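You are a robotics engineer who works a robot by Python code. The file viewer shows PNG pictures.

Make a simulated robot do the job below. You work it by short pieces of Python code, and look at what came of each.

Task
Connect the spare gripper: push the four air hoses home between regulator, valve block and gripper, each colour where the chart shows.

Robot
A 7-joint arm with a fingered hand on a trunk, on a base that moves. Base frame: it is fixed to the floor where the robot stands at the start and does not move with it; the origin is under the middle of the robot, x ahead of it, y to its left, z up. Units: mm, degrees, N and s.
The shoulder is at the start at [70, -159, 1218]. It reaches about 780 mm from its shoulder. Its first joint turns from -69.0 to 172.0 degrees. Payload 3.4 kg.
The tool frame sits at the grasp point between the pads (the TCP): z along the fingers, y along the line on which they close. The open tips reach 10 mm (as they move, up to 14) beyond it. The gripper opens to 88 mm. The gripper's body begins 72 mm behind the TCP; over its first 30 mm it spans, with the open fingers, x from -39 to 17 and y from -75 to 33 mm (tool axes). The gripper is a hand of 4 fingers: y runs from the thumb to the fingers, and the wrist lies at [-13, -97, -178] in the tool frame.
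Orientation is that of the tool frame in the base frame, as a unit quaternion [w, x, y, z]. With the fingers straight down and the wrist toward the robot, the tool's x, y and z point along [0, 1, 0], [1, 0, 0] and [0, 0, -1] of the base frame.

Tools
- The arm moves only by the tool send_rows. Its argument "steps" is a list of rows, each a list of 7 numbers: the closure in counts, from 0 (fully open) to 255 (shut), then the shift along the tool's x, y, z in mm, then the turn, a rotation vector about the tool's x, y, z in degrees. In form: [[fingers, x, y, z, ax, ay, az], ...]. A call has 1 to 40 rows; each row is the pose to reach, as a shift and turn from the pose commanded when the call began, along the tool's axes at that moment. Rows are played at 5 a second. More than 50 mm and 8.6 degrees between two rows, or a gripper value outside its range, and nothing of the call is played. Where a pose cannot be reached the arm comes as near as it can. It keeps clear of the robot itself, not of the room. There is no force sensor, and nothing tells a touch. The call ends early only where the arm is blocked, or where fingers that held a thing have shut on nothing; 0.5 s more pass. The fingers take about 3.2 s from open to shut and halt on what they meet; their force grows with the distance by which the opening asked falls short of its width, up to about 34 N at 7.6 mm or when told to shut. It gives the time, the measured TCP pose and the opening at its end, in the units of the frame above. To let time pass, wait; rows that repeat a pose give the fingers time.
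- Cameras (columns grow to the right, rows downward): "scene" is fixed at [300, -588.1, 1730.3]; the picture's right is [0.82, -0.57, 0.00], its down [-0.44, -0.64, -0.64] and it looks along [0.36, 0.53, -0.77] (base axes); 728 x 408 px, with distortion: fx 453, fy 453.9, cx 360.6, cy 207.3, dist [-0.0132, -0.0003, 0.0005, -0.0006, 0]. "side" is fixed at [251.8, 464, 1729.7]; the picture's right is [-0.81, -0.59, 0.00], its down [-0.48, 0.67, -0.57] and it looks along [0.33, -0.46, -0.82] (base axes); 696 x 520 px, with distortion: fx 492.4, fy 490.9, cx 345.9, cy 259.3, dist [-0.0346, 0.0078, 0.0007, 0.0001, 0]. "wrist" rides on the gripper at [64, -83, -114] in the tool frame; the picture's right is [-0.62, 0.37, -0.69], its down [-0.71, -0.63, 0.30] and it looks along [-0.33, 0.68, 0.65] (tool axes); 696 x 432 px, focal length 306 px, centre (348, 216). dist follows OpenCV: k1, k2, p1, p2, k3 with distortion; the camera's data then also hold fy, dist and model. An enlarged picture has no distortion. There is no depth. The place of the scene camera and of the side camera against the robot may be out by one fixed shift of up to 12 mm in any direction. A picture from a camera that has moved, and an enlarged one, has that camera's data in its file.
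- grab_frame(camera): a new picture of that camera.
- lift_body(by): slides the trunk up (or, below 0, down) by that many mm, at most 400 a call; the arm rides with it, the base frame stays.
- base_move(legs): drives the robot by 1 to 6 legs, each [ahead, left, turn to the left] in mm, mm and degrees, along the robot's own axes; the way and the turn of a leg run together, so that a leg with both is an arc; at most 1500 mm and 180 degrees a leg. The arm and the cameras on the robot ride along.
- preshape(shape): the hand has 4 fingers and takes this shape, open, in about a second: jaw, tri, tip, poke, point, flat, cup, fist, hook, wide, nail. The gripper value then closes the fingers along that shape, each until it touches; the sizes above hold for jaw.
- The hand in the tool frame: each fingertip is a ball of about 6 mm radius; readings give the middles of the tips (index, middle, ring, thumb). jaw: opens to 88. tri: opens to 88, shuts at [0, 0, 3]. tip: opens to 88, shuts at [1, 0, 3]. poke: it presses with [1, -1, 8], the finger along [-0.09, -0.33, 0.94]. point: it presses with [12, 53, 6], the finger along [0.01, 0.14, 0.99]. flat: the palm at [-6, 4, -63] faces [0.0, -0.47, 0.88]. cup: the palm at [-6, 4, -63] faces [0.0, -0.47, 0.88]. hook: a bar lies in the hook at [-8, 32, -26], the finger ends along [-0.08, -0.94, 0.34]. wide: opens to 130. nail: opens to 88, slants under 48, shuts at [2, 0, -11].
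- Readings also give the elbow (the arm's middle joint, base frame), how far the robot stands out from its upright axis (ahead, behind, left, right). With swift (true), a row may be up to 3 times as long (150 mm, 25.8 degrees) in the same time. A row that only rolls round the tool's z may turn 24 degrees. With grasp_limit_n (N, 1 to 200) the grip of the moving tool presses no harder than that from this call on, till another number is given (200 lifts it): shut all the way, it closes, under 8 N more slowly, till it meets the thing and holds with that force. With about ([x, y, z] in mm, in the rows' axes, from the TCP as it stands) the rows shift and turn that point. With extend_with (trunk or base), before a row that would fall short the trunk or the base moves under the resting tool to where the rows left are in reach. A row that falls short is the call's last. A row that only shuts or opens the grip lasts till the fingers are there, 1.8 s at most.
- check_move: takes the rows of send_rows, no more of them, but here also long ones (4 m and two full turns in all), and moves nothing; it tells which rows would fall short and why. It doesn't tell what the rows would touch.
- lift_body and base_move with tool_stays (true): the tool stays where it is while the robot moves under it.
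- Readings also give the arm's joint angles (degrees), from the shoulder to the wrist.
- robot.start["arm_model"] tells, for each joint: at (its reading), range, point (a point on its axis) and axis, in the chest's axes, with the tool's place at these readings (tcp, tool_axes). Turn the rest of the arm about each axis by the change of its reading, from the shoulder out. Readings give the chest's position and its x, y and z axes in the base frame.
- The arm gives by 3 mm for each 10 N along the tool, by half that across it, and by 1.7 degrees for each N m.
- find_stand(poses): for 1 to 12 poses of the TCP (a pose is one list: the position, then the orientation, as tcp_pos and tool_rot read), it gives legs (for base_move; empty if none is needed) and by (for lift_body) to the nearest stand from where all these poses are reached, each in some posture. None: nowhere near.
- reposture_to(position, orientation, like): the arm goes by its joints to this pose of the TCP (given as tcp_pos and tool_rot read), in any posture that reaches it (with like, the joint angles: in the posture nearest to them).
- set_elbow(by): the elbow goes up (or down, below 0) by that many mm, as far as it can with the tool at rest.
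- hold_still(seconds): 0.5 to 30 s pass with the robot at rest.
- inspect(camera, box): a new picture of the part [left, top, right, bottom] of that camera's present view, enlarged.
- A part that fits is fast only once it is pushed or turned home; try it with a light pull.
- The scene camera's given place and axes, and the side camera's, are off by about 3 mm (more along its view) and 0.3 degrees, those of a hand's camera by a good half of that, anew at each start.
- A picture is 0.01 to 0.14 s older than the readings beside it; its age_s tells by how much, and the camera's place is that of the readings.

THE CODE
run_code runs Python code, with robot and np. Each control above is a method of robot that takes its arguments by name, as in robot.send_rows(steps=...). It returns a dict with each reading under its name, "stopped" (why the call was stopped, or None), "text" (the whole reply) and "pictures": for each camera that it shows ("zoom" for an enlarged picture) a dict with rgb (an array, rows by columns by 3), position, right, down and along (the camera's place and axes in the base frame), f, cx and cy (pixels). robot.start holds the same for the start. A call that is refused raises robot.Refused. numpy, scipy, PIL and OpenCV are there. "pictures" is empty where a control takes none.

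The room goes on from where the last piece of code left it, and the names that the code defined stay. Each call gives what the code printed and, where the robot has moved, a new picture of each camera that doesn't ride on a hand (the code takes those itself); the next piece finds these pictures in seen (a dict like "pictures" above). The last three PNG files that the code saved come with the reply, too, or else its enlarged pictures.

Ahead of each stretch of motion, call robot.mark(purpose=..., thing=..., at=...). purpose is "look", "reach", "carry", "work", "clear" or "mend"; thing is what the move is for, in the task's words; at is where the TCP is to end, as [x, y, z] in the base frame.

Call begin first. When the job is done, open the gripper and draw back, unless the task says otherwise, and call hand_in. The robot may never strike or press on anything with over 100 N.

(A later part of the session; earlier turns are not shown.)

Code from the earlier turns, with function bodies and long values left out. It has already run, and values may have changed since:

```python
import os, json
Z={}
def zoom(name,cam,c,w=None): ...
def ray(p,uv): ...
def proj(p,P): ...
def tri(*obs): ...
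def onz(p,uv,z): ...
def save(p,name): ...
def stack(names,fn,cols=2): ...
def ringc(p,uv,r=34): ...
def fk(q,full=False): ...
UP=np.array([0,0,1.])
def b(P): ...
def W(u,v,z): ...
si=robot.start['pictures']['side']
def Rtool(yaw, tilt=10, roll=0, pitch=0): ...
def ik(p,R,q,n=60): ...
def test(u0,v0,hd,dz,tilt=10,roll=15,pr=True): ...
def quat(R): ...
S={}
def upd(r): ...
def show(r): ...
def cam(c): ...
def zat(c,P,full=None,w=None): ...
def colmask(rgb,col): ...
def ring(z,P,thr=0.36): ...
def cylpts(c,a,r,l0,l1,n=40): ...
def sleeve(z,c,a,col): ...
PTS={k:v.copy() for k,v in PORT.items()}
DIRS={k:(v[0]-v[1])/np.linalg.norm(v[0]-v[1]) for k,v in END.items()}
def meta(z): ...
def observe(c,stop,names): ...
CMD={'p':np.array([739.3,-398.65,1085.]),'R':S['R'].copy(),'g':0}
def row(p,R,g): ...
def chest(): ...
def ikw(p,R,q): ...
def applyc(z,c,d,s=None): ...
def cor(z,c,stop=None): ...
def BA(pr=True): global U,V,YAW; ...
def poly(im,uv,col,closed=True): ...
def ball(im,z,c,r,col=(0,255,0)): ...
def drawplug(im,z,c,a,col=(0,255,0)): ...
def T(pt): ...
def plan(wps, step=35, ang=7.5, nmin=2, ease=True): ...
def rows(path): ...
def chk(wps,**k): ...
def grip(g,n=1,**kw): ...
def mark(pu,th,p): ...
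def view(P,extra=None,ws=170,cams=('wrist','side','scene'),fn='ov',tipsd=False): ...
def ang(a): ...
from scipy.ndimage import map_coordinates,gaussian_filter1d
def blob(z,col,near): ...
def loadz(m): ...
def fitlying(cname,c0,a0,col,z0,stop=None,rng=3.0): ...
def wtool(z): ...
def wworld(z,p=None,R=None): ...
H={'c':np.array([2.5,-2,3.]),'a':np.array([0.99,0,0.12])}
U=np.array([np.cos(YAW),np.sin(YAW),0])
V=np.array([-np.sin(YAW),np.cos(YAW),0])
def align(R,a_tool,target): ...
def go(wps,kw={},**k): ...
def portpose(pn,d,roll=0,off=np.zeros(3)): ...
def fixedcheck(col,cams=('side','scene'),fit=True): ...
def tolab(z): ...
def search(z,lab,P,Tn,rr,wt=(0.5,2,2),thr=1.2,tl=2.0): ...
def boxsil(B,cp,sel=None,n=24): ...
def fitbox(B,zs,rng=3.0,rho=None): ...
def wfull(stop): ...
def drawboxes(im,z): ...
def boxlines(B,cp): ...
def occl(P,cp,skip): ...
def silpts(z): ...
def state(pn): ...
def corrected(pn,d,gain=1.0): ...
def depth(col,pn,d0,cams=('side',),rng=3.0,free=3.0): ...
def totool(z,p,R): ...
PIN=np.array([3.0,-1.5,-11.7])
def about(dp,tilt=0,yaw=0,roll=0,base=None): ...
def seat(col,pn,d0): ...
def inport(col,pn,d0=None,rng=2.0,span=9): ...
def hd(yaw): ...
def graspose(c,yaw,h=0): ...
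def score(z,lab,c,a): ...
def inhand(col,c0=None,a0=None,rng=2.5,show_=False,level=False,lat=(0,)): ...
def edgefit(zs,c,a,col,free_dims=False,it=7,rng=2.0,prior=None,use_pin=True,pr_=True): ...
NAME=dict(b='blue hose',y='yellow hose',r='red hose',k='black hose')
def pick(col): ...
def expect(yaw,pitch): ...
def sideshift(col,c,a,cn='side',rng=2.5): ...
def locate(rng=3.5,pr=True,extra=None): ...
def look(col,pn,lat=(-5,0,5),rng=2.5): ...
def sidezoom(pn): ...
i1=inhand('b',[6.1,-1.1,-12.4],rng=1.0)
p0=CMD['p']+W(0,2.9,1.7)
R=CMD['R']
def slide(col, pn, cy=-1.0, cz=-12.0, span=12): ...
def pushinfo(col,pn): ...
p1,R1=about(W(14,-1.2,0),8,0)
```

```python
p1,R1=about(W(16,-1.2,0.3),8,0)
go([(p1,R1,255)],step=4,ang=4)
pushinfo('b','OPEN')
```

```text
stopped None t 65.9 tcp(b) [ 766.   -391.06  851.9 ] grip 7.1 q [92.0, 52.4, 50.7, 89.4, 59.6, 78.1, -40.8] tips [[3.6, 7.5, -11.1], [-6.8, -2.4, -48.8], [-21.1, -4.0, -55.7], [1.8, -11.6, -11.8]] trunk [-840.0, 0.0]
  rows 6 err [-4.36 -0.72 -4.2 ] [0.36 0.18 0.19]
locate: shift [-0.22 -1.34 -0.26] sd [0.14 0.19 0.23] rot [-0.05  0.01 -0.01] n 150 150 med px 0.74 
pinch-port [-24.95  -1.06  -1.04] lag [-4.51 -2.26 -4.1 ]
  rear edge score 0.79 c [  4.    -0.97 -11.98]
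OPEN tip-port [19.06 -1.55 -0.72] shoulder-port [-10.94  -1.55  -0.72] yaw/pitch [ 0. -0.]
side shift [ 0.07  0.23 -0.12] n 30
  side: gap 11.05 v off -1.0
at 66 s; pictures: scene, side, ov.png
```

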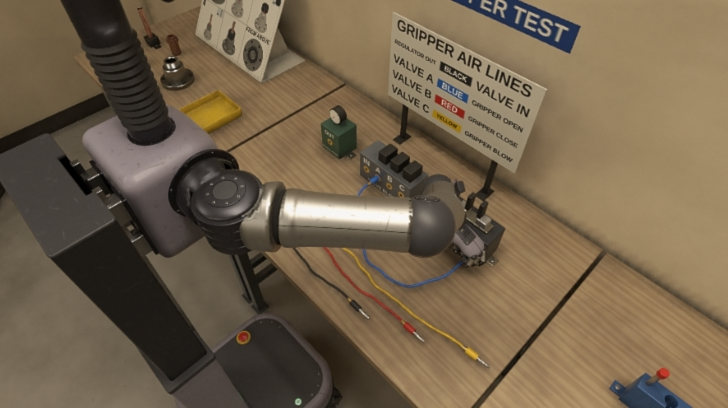

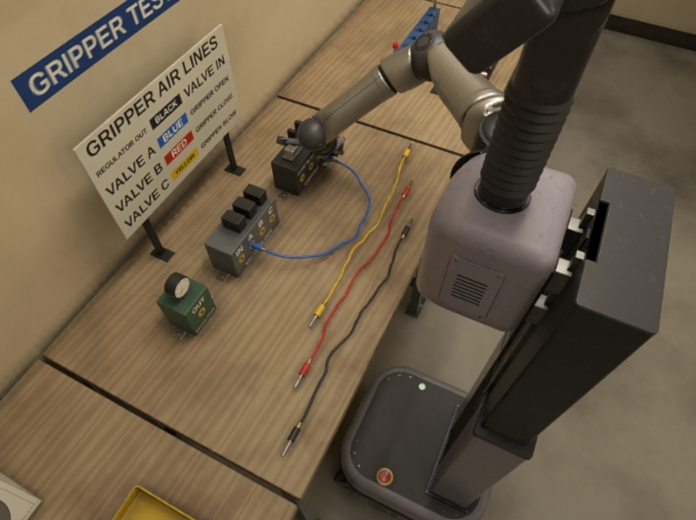

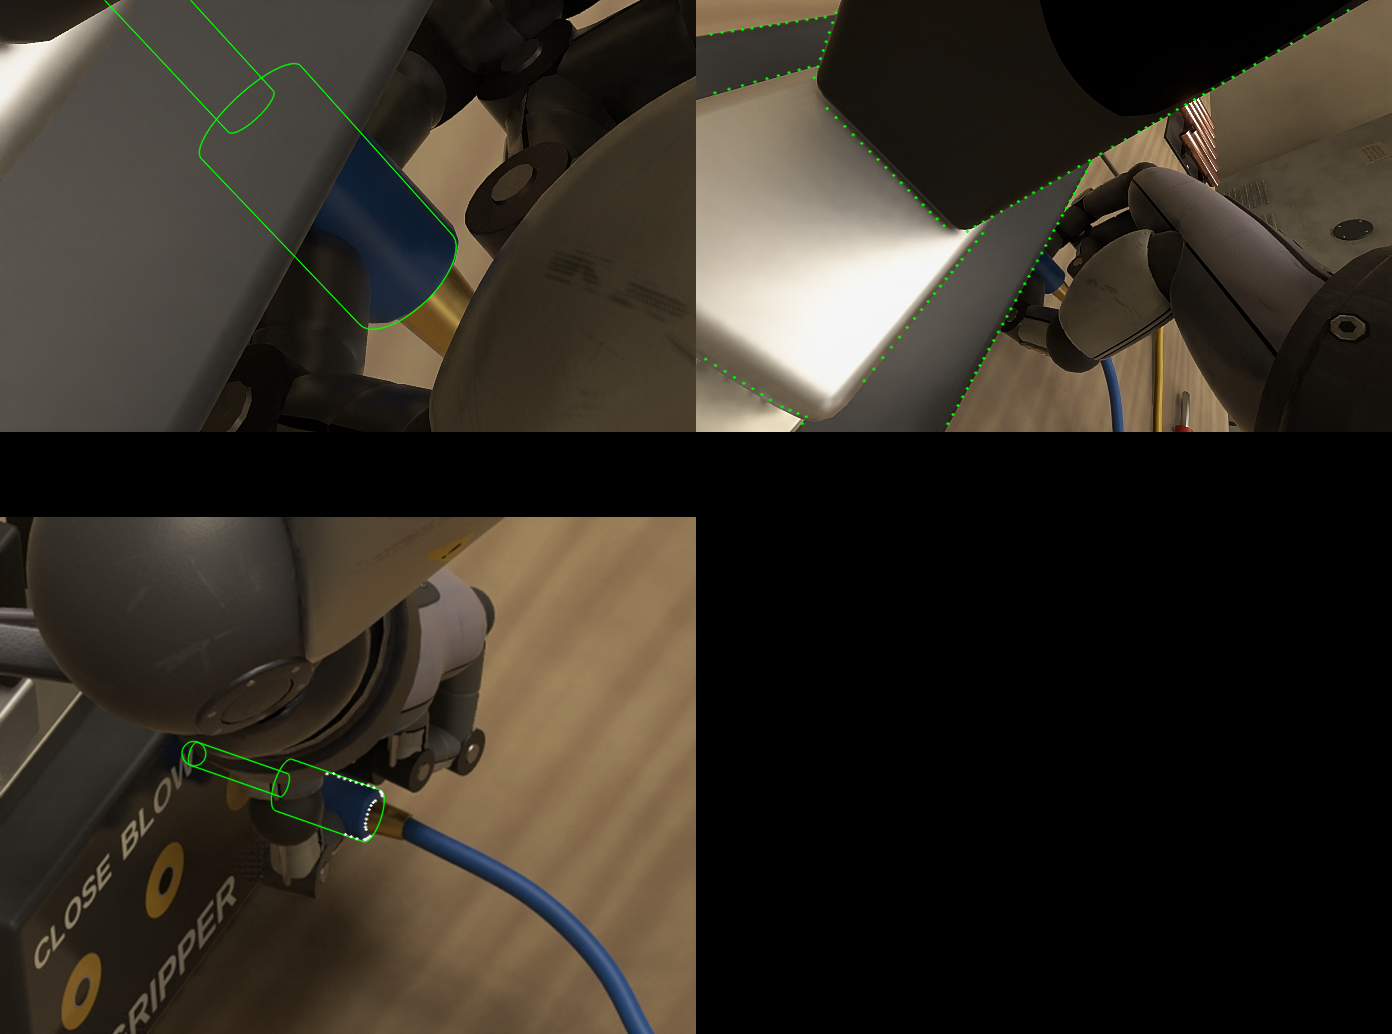

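```python
p1,R1=about(W(8,1.2,0.6),4,0)
go([(p1,R1,255),(p1+6.3*U,R1,255)],step=4,ang=4,kw=dict(grasp_limit_n=25))
pushinfo('b','OPEN')
```

```text
stopped None t 67.3 tcp(b) [ 778.31 -391.39  852.6 ] grip 6.6 q [90.3, 52.3, 52.6, 88.7, 56.4, 77.0, -38.0] tips [[3.6, 7.5, -11.1], [-6.8, -2.4, -48.8], [-21.1, -4.0, -55.7], [0.3, -12.8, -12.4]] trunk [-840.0, 0.0]
  rows 5 err [-7.17 -2.25 -3.95] [ 0.1   0.28 -0.08]
locate: shift [-0.04 -0.78  0.4 ] sd [0.14 0.18 0.23] rot [-0.02 -0.02  0.  ] n 170 171 med px 0.68 
pinch-port [-13.33  -0.27  -0.59] lag [-7.21 -2.71 -4.24]
  rear edge score 0.71 c [  3.25  -0.99 -11.98]
OPEN tip-port [29.91 -0.76 -0.27] shoulder-port [-0.09 -0.76 -0.27] yaw/pitch [ 0. -0.]
side shift [0.3  0.06 0.05] n 24
  side: gap -0.35 v off -0.96
at 67 s; pictures: scene, side, ov.png
```

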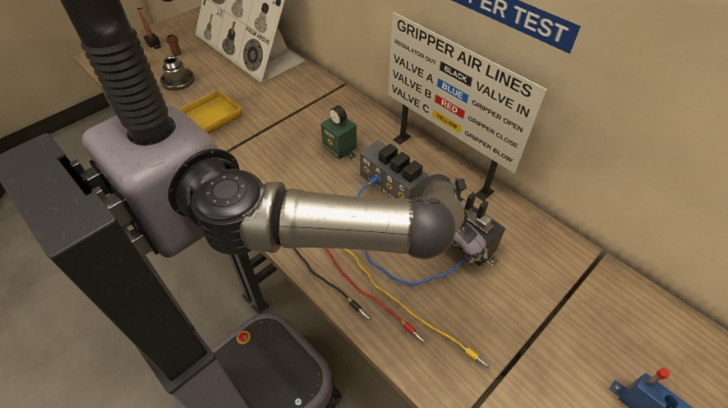

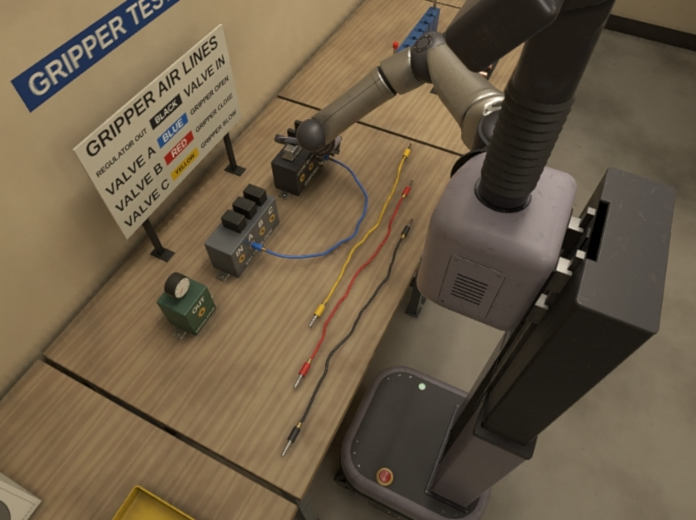

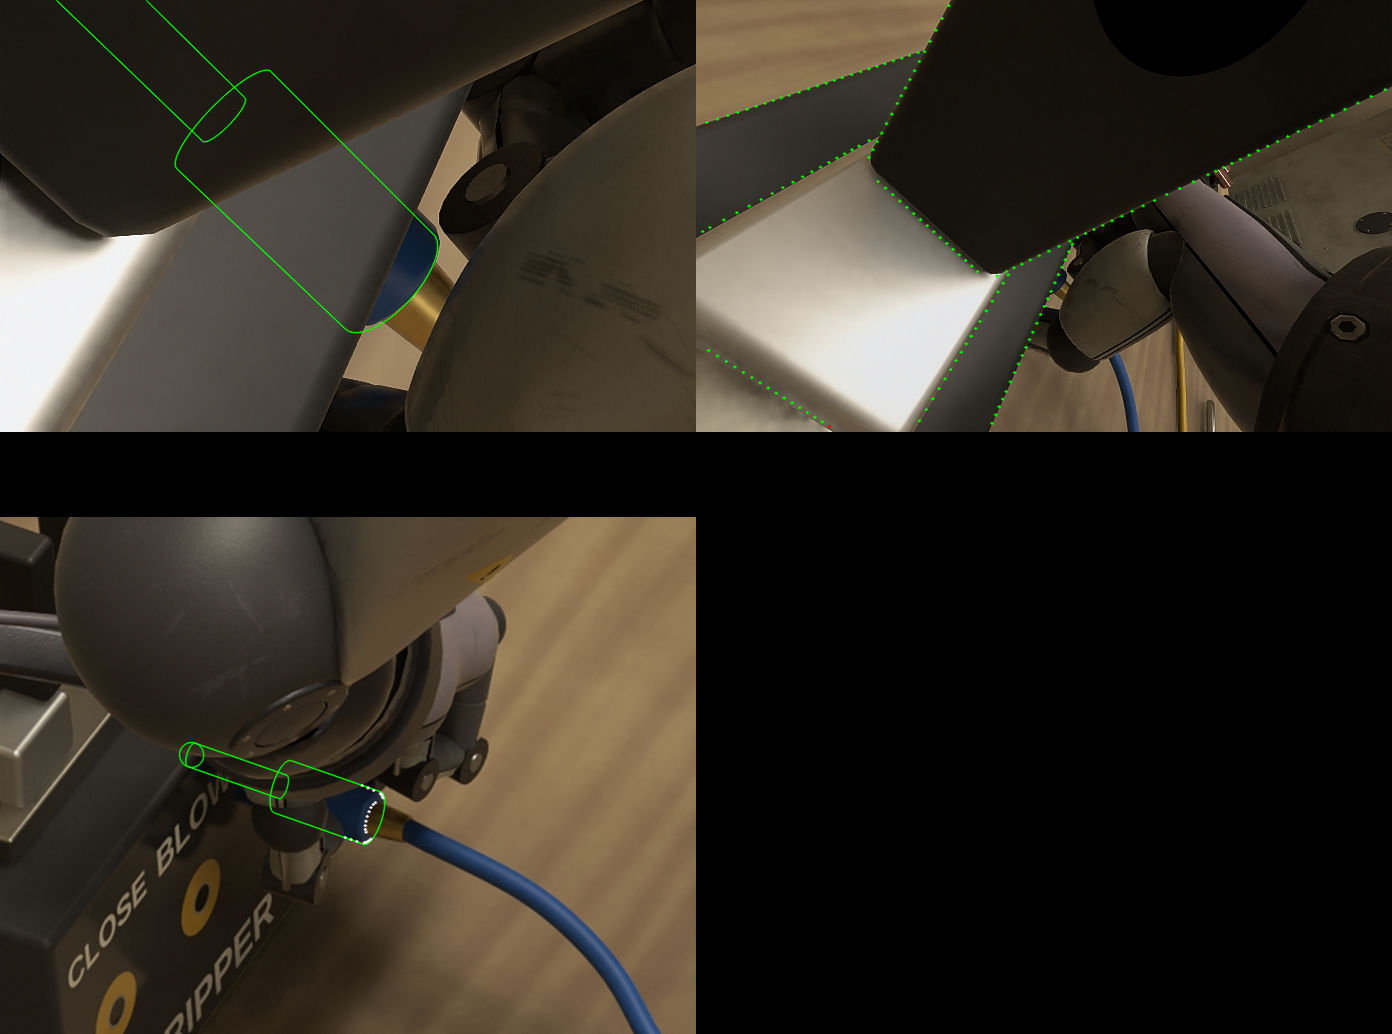

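```python
def tug(col,pn):
    p=CMD['p']-12*U;mark('work',NAME[col],p)
    go([(p,CMD['R'],255)],step=3,kw=dict(grasp_limit_n=5));pushinfo(col,pn)
tug('b','OPEN')
def lying(k,c0=None,a0=None,cams=('scene','side')):
    ims=[];cs=[];as_=[]
    for cn in cams:
        c,a,im,z,zc=fitlying(cn,PTS[k] if c0 is None else c0,DIRS[k] if a0 is None else a0,k[0],PTS['bL'][2]);ims.append(im);cs.append(c);as_.append(a)
    stack(ims,'ly');return np.mean(cs,0),ang(np.mean(as_,0))[0]
cg,yg=lying('yL',cams=('side',))
```

```text
stopped None t 68.7 tcp(b) [ 776.73 -390.52  853.7 ] grip 7.4 q [90.9, 53.5, 52.3, 91.1, 55.4, 77.5, -37.0] tips [[3.3, 8.7, -10.1], [-6.8, -2.4, -48.8], [-21.1, -4.0, -55.7], [3.0, -11.8, -10.8]] trunk [-840.0, 0.0]
  rows 6 err [ 3.25 -1.37 -2.85] [0.19 0.05 0.16]
locate: shift [-0.36 -0.38 -1.08] sd [0.13 0.17 0.23] rot [-0.04 -0.03  0.  ] n 175 177 med px 0.66 
pinch-port [-15.87   0.91  -0.21] lag [ 2.31 -1.51 -3.87]
  rear edge score 0.86 c [  6.24  -0.9  -11.7 ]
OPEN tip-port [30.37  0.42  0.1 ] shoulder-port [0.37 0.42 0.1 ] yaw/pitch [0. 0.]
side shift [-0.3   0.23 -0.23] n 22
  side: gap -0.27 v off 0.3
  fit n [79] med px 0.15 [-0.02  0.01]
side [593.43  -9.47 826.38] [88.7  0. ]
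at 69 s; pictures: scene, side, ov.png, ly.png
```

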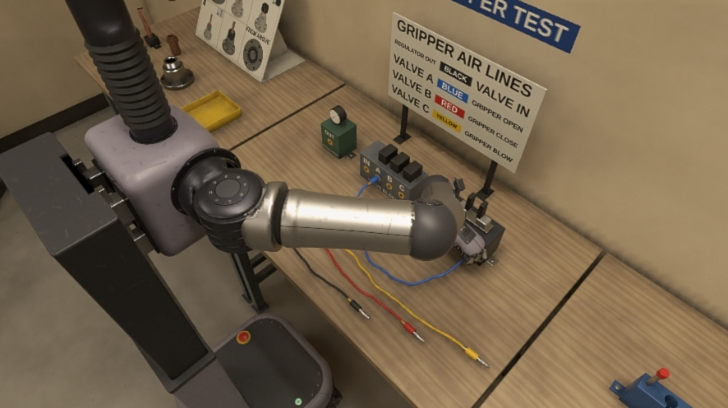

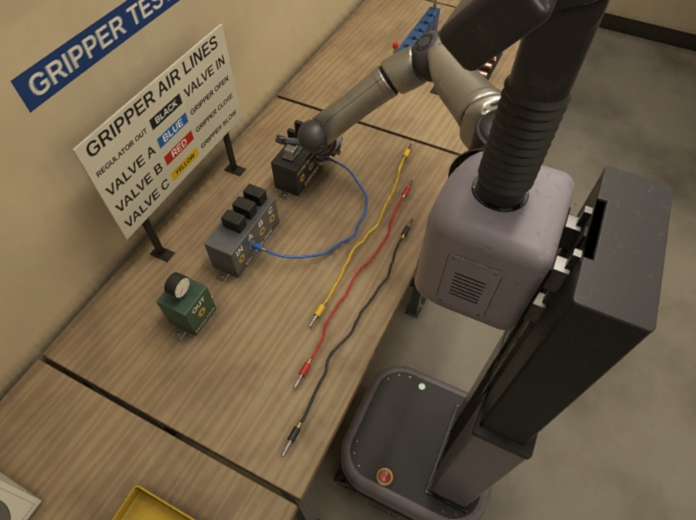

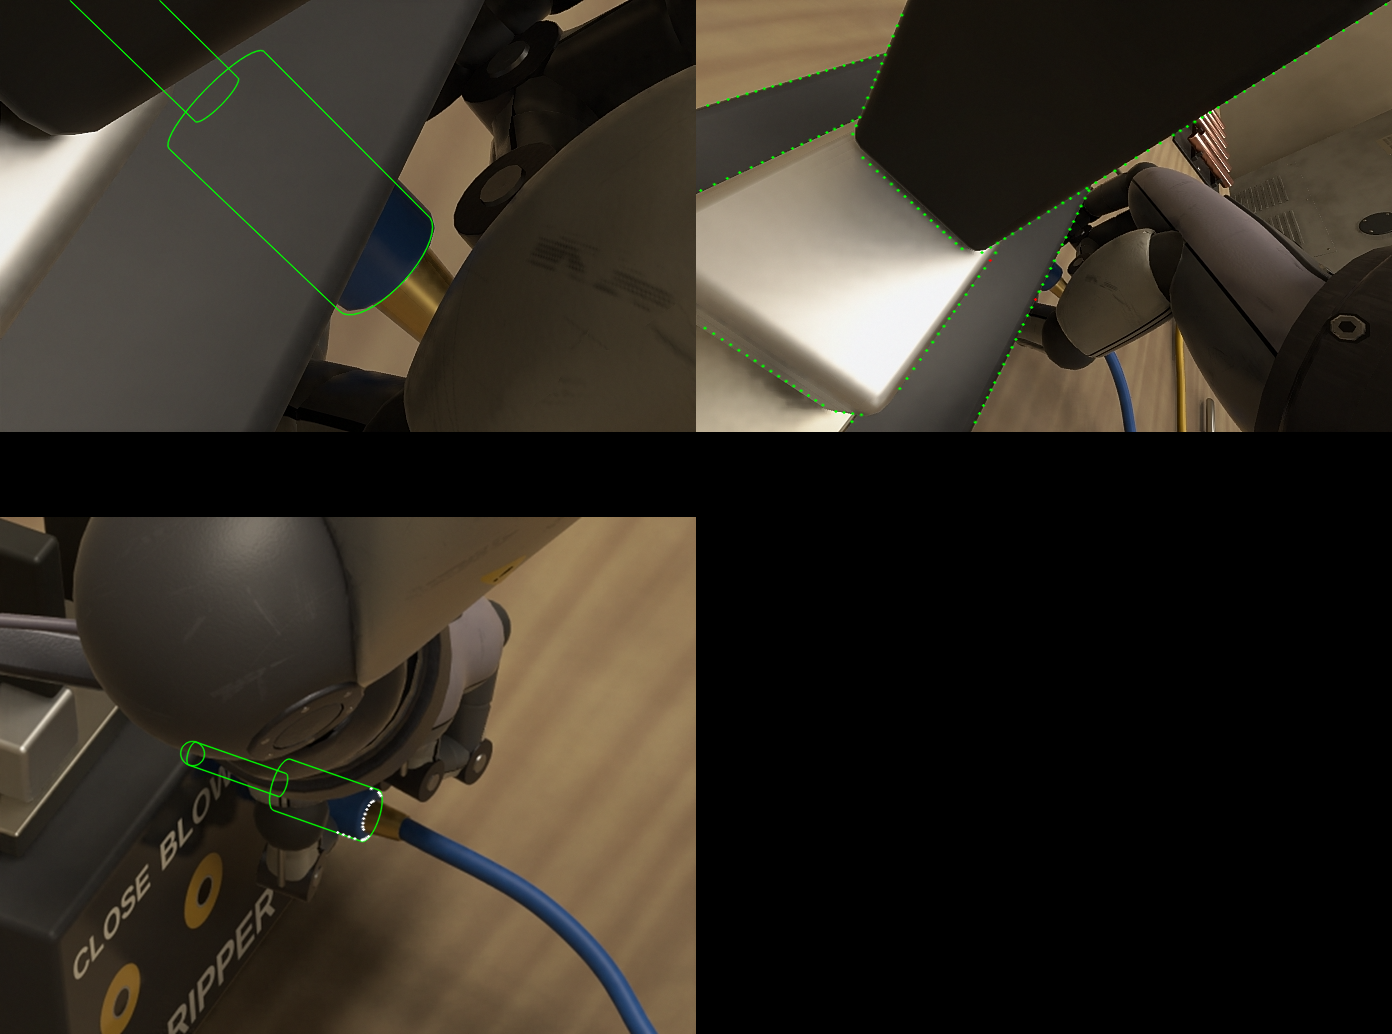

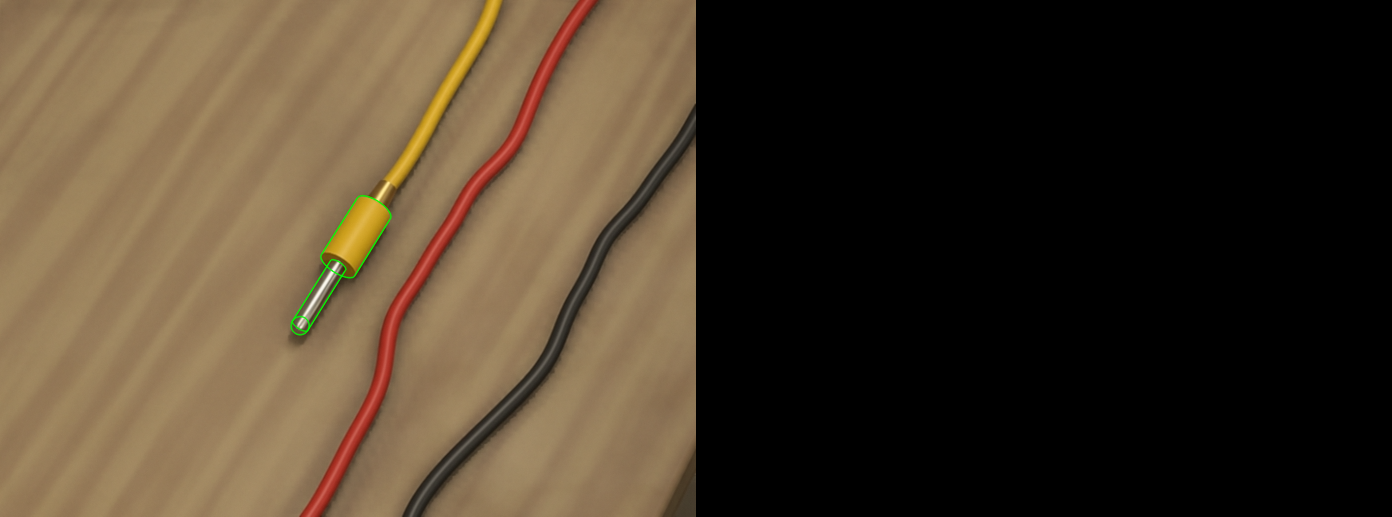

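```python
zc=cor(Z['tmp'],'side');print('red hose',b(onz(zc,(432,260),822.5)),b(onz(zc,(445,237),822.5)))
def release(col,pn,wps,nxt,g=202):
    CMD['g']=g;t=chk(wps,step=35);CMD['g']=255
    if 'every row' not in t:return False
    mark('clear',NAME[col],wps[0][0]);grip(g)
    mark('reach',NAME[nxt],wps[-1][0]);go(wps,step=35);ims=[]
    ims.append(inhand(nxt,[5.5,-1,4],[1,0,0],rng=3.5,level=True))
    for cn in('side','scene'):
        z=cor(zat(cn,PTS[pn]-10*U,w=60),cn);im2=z['rgb'].copy();ims.append(im2)
    ims.append(cam('wrist')['rgb']);stack(ims,'ov');return True
pg,Rg=graspose(cg,yg,18);pg+=1.5*U
p0=CMD['p'].copy();R0c=CMD['R'].copy()
wps=[(p0+22*UP-12*U,R0c,195),(W(700,-310,905),Rtool(15,3,0),190),(W(610,-70,885),Rtool(76,0,0),190),(pg,Rg,190)]
release('b','OPEN',wps,'y')
```

```text
red hose [565.68 -14.7  822.5 ] [565.75 -25.01 822.5 ]
16 rows: every row is in reach
stopped None t 70.2 tcp(b) [ 774.05 -388.96  854.6 ] grip 18.0 q [90.9, 53.6, 52.2, 91.3, 55.4, 77.6, -36.9] tips [[2.3, 14.7, -10.2], [-6.6, -1.9, -41.9], [-21.2, -6.4, -47.7], [3.4, -16.0, -11.3]] trunk [-840.0, 0.0]
  err [ 0.57  0.19 -1.95]
stopped None t 74.2 tcp(b) [595.8  -17.16 831.8 ] grip 20.8 q [82.6, 13.9, 47.6, 127.3, 25.3, 86.8, -44.5] tips [[2.1, 16.6, -10.1], [-6.7, -3.1, -40.4], [-20.8, -6.5, -46.8], [1.9, -17.4, -10.7]] trunk [-840.0, 0.0]
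  rows 16 err [-0.01 -2.17 -1.7 ] [0.   0.   0.02]
  scores [(62, -0.0), (61, -0.0)]
in hand c [ 6.75 -2.51  4.56] yaw/pitch [-0.1 -0. ] | world [593.43 -10.36 827.24] [88.8  0. ]
at 74 s; pictures: scene, side, ov.png
```

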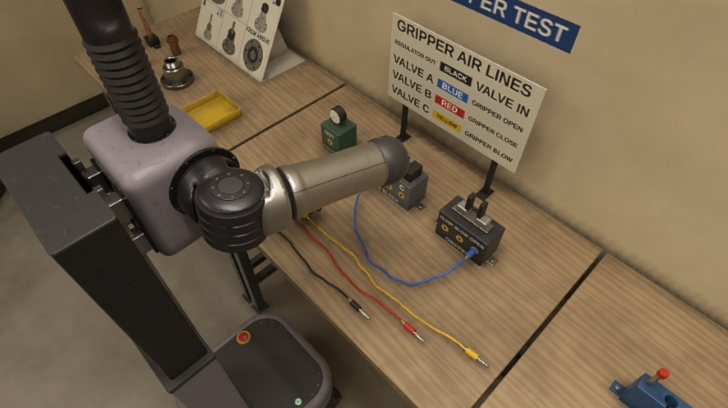

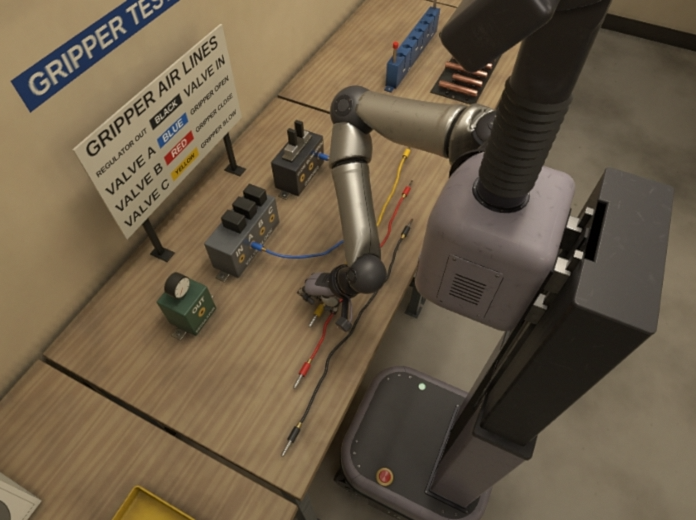

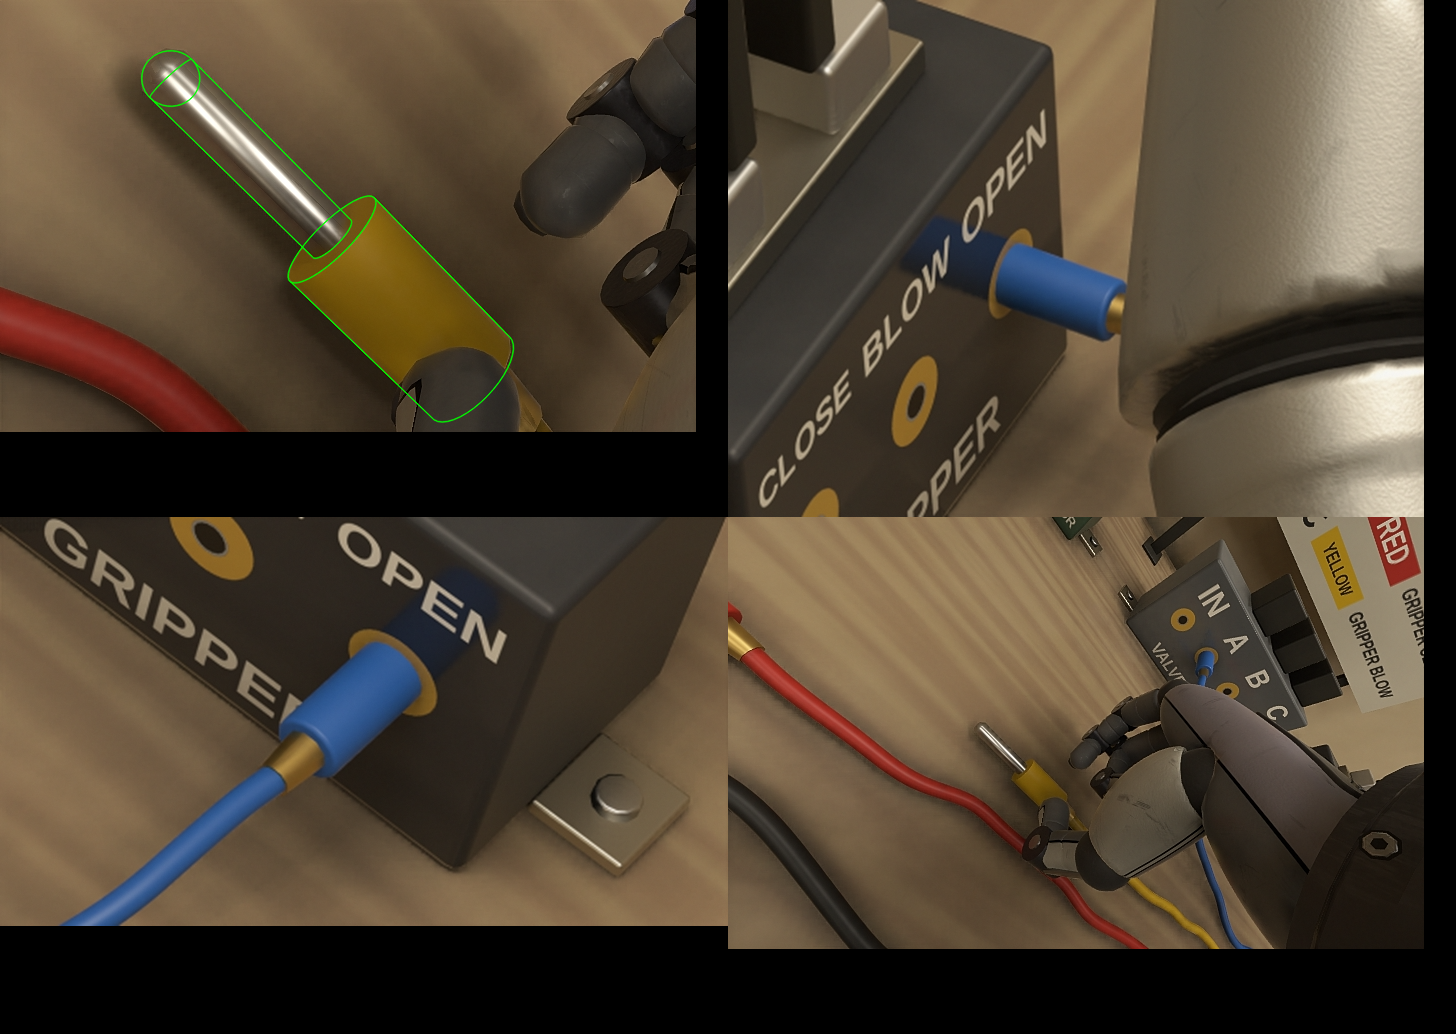

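```python
H['c'][1]=-1.5
if pick('y'):
    expect(-5,-6);p,R=portpose('C',12,2,W(0,0.3,2.3));p0=CMD['p'].copy()
    wps=[(p0+18*UP,CMD['R'],255),(W(645,-95,862),Rtool(48,-2,0),255),(p,R,255)]
    if 'every row' in chk(wps,step=16,ang=8):
        mark('carry','yellow hose',p);r=go(wps,step=16,ang=8)
        if not r['stopped']:look('y','C')
```

```text
stopped None t 75.2 tcp(b) [594.61 -13.92 815.1 ] grip 20.8 q [80.6, 12.5, 46.5, 124.3, 24.0, 85.7, -43.9] tips [[2.1, 16.6, -10.1], [-6.7, -3.1, -40.4], [-20.8, -6.5, -46.8], [1.6, -17.1, -11.0]] trunk [-840.0, 0.0]
  rows 4 err [-0.81 -0.39 -1.54] [-0.07  0.09  0.02]
stopped None t 76.9 tcp(b) [595.29 -14.14 817.4 ] grip 7.5 q [80.5, 12.5, 46.5, 124.4, 24.0, 85.7, -43.9] tips [[3.4, 6.6, -10.2], [-7.2, -2.8, -43.7], [-21.2, -5.8, -49.8], [2.0, -14.2, -11.9]] trunk [-840.0, 0.0]
  err [-0.13 -0.6   0.76]
  scores [(23, -7.3), (23, -7.5), (23, -7.4), (22, -7.3), (52, -0.0), (52, 0.0)]
in hand c [  4.36  -2.94 -10.87] yaw/pitch [-2.9 -0.7] | world [592.5   -9.7  828.28] [91.6  0.6]
at 77 s; pictures: scene, side, pk.png
```

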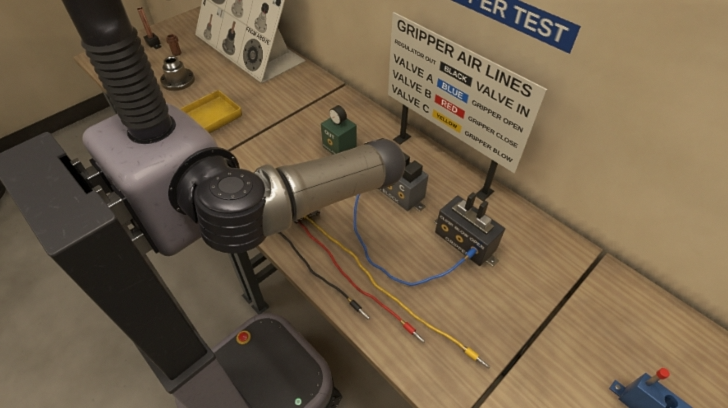

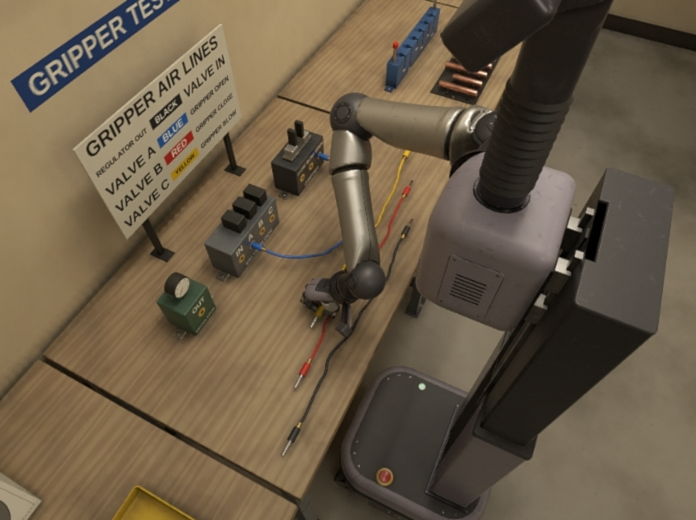

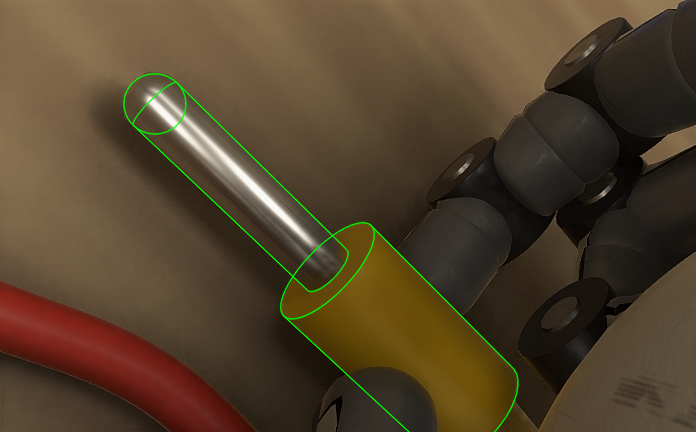

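```python
p0=CMD['p'].copy();R=CMD['R']
mark('carry','yellow hose',PTS['C']-60*U-12*UP)
go([(p0-1.8*UP,R,255)],step=8,ease=False);i0=inhand('y')
go([(p0+16*UP,R,255)],step=8,ease=False);i1=inhand('y');stack([i0,i1],'ov')
```

```text
stopped None t 77.6 tcp(b) [595.71 -14.   817.3 ] grip 6.9 q [80.5, 12.6, 46.4, 124.3, 24.0, 85.5, -43.9] tips [[3.4, 6.6, -10.2], [-6.6, -2.4, -46.6], [-20.5, -5.4, -54.2], [2.0, -14.2, -11.9]] trunk [-840.0, 0.0]
  rows 2 err [ 0.3  -0.47  2.46] [-0.06  0.25 -0.06]
  scores [(54, -0.0), (25, -7.9), (53, -0.0), (53, 0.0), (54, 0.0), (34, 8.8)]
in hand c [  4.05  -2.85 -10.82] yaw/pitch [-2. -1.] | world [593.01  -9.88 828.12] [90.7  0.9]
stopped None t 78.9 tcp(b) [595.62 -13.38 829.3 ] grip 6.8 q [82.5, 13.1, 47.5, 126.5, 25.6, 86.5, -44.2] tips [[3.4, 6.6, -10.2], [-6.6, -2.4, -46.6], [-20.5, -5.4, -54.2], [2.0, -14.2, -11.9]] trunk [-840.0, 0.0]
  rows 3 err [ 0.2   0.15 -3.34] [ 0.07 -0.09 -0.14]
  scores [(59, 0.0), (59, -0.0), (59, 0.0), (59, 0.0), (59, 0.0), (35, 7.3)]
in hand c [  4.14  -2.75 -10.75] yaw/pitch [-2.  -2.8] | world [592.96  -9.19 840.05] [90.6  2.9]
at 79 s; pictures: scene, side, ov.png
```

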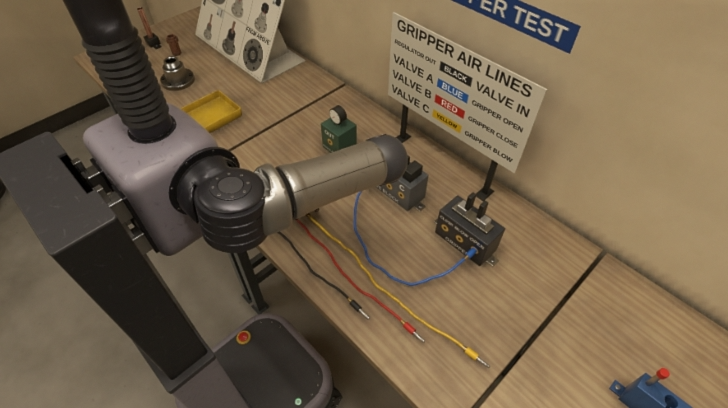

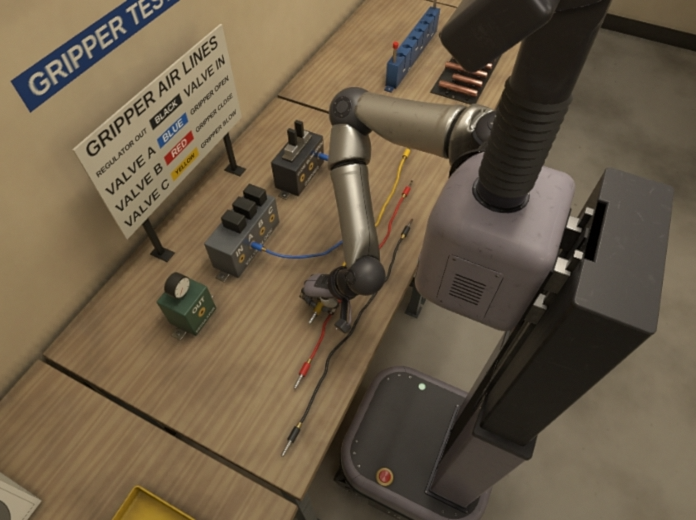

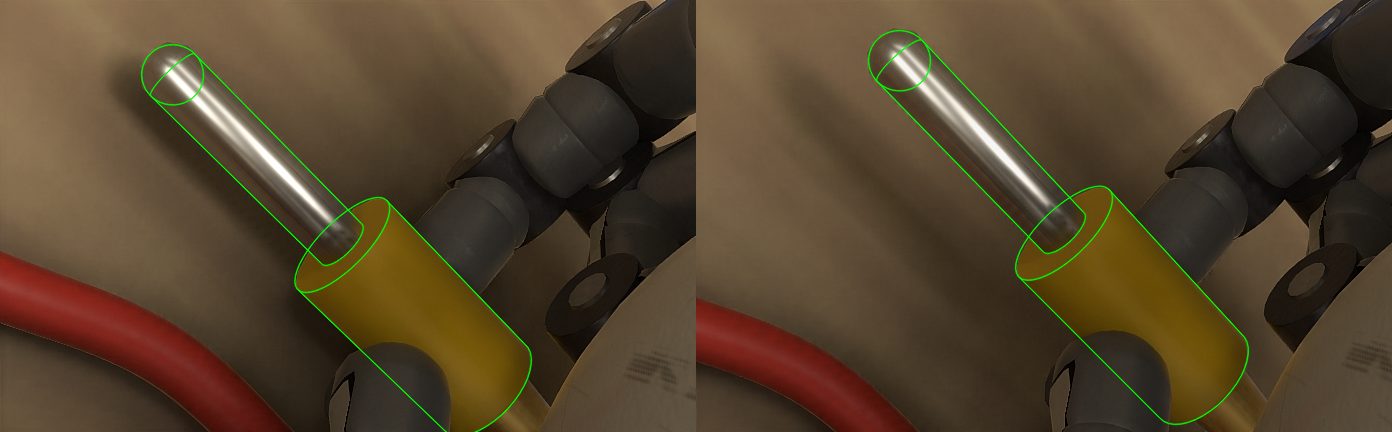

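```python
def expect(yaw,pitch):
    a=np.array([1,np.tan(np.radians(yaw)),np.tan(np.radians(pitch))]);H['a']=a/np.linalg.norm(a)
expect(-5.5,-6);p,R=portpose('C',12.5,2,W(0,0.3,2.8))
wps=[(W(645,-90,862),Rtool(48,-2,0),255),(p,R,255)]
if 'every row' in chk(wps,step=16,ang=8):
    mark('carry','yellow hose',p);r=go(wps,step=16,ang=8)
    if not r['stopped']:look('y','C')
```

```text
14 rows: every row is in reach
stopped None t 82.5 tcp(b) [ 733.71 -161.01  857.3 ] grip 6.8 q [80.4, 27.0, 69.9, 88.5, 74.7, 100.3, -20.7] tips [[3.4, 6.6, -10.2], [-6.6, -2.4, -46.6], [-20.5, -5.4, -54.2], [1.2, -13.7, -11.7]] trunk [-840.0, 0.0]
  rows 14 err [ 1.18 -1.21  0.07] [ 0.36 -0.08  0.37]
  scores [(59, 0.1), (59, 0.1), (59, 0.1), (60, 0.1), (59, 0.1), (59, 0.1), (59, 0.1), (60, 0.0)]
in hand c [  3.84  -2.62 -10.63] yaw/pitch [-5.  -3.6] | world [ 738.84 -159.21  867.55] [ 0.  -2.3]
locate: shift [-0.73  1.21 -0.52] sd [0.21 0.21 0.35] rot [-0.02  0.   -0.11] n 118 118 med px 0.51 
C tip-port [-12.68   0.41   0.51] shoulder-port [-42.65   0.47   1.72] yaw/pitch [-0.1 -2.3]
side shift [ 0.38  0.27 -0.05] n 34
locate: shift [-0.7   1.25 -0.4 ] sd [0.2  0.2  0.31] rot [ 0.01 -0.03 -0.12] n 118 118 med px 0.51 [ 0.86 -0.17]
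C tip-port [-12.6    0.5    0.57] shoulder-port [-42.58   0.57   1.76] yaw/pitch [-0.1 -2.3]
at 83 s; pictures: scene, side, ov.png
```

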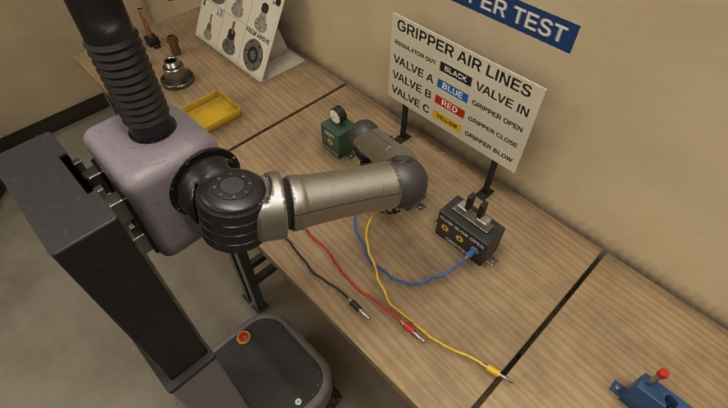

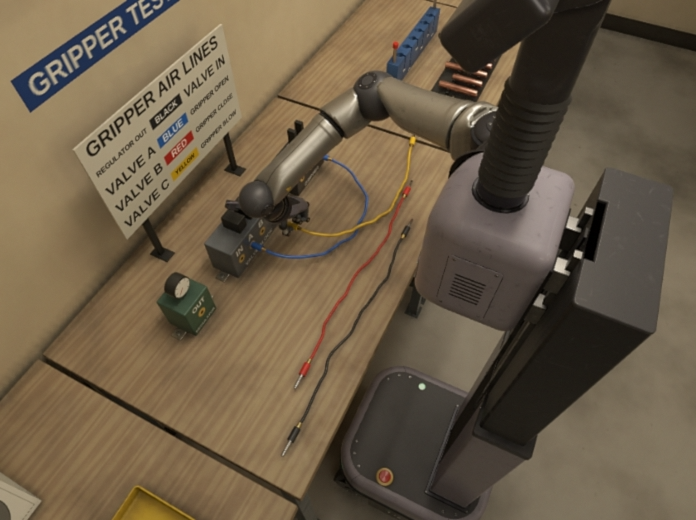

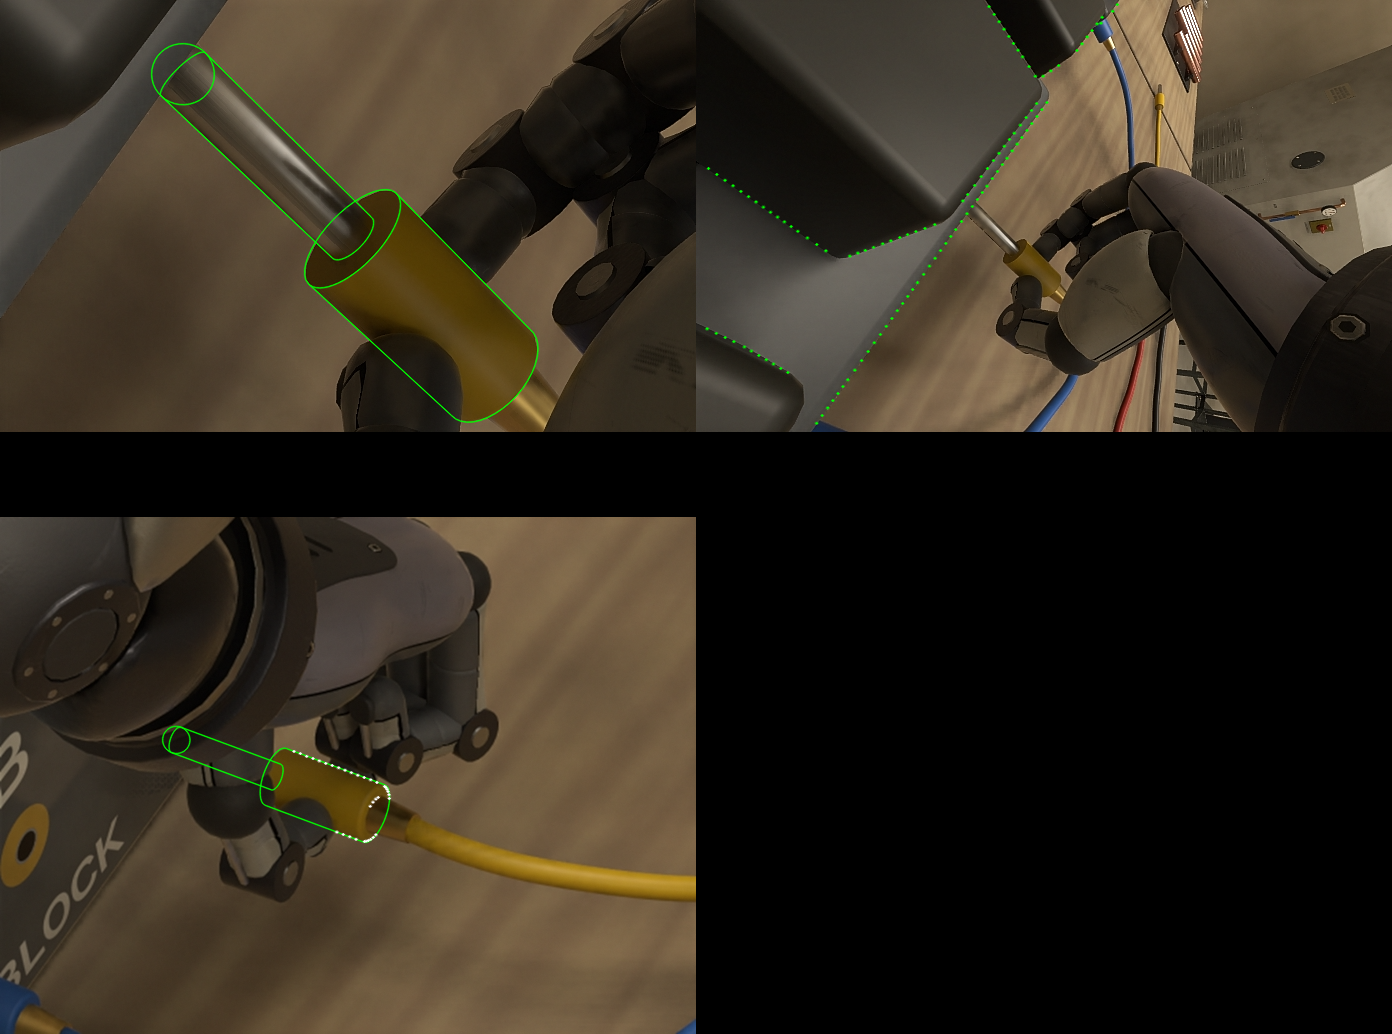

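```python
def feed(col,pn,gain=0.8,off=np.zeros(3),d1=4):
    p,R=corrected(pn,d1,gain);p=p+off;p2=p+(d1+9.5)*U
    mark('work',NAME[col],p2);go([(p,R,255),(p+(d1+2)*U,R,255),(p2,R,255)],step=4.5)
    H['cy'],H['cz']=H['c'][1]+0.05,H['c'][2]
    pushinfo(col,pn)
def pushinfo(col,pn):
    i2=locate();S['lag']=b(S['pl']-CMD['p']);print('pinch-port',b(S['pl']+S['Rl']@PIN-PTS[pn]),'lag',S['lag'])
    i1=slide(col,pn,H['cy'],H['cz']);c,a=state(pn);i3,d=sideshift(col,c,a,rng=3.5)
    los=c-np.array(si['position']);cs=c+d;cs=cs+los*((PTS[pn][2]-0.5-cs[2])/los[2]);print('  side: gap',round((PTS[pn]-cs)@U-13,2),'v off',round((cs-PTS[pn])@V,2))
    S['off']=b(c+13*a-PTS[pn]);stack([i1,i2,i3],'ov')
feed('y','C',off=W(0,-0.2,0))
```

```text
stopped None t 84.3 tcp(b) [ 754.85 -162.51  853.6 ] grip 6.8 q [80.4, 25.1, 69.5, 83.3, 73.8, 98.8, -23.0] tips [[3.4, 6.6, -10.2], [-6.6, -2.4, -46.6], [-20.5, -5.4, -54.2], [1.2, -13.7, -11.7]] trunk [-840.0, 0.0]
  rows 7 err [-0.08 -1.93 -1.54] [0.03 0.16 0.03]
locate: shift [-0.07  0.59 -0.58] sd [0.3  0.17 0.21] rot [-0.03 -0.   -0.09] n 125 132 med px 0.48 
pinch-port [-35.13  -2.45   0.14] lag [-0.55 -0.8  -1.72]
  rear edge score 0.0 c [-8.07 -1.52 -9.79]
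C tip-port [ 8.73 -1.62 -1.49] shoulder-port [-21.27  -1.45  -1.12] yaw/pitch [-0.3 -0.7]
side shift [-0.29  0.47 -0.38] n 34
  side: gap 21.98 v off -0.34
at 84 s; pictures: scene, side, ov.png
```

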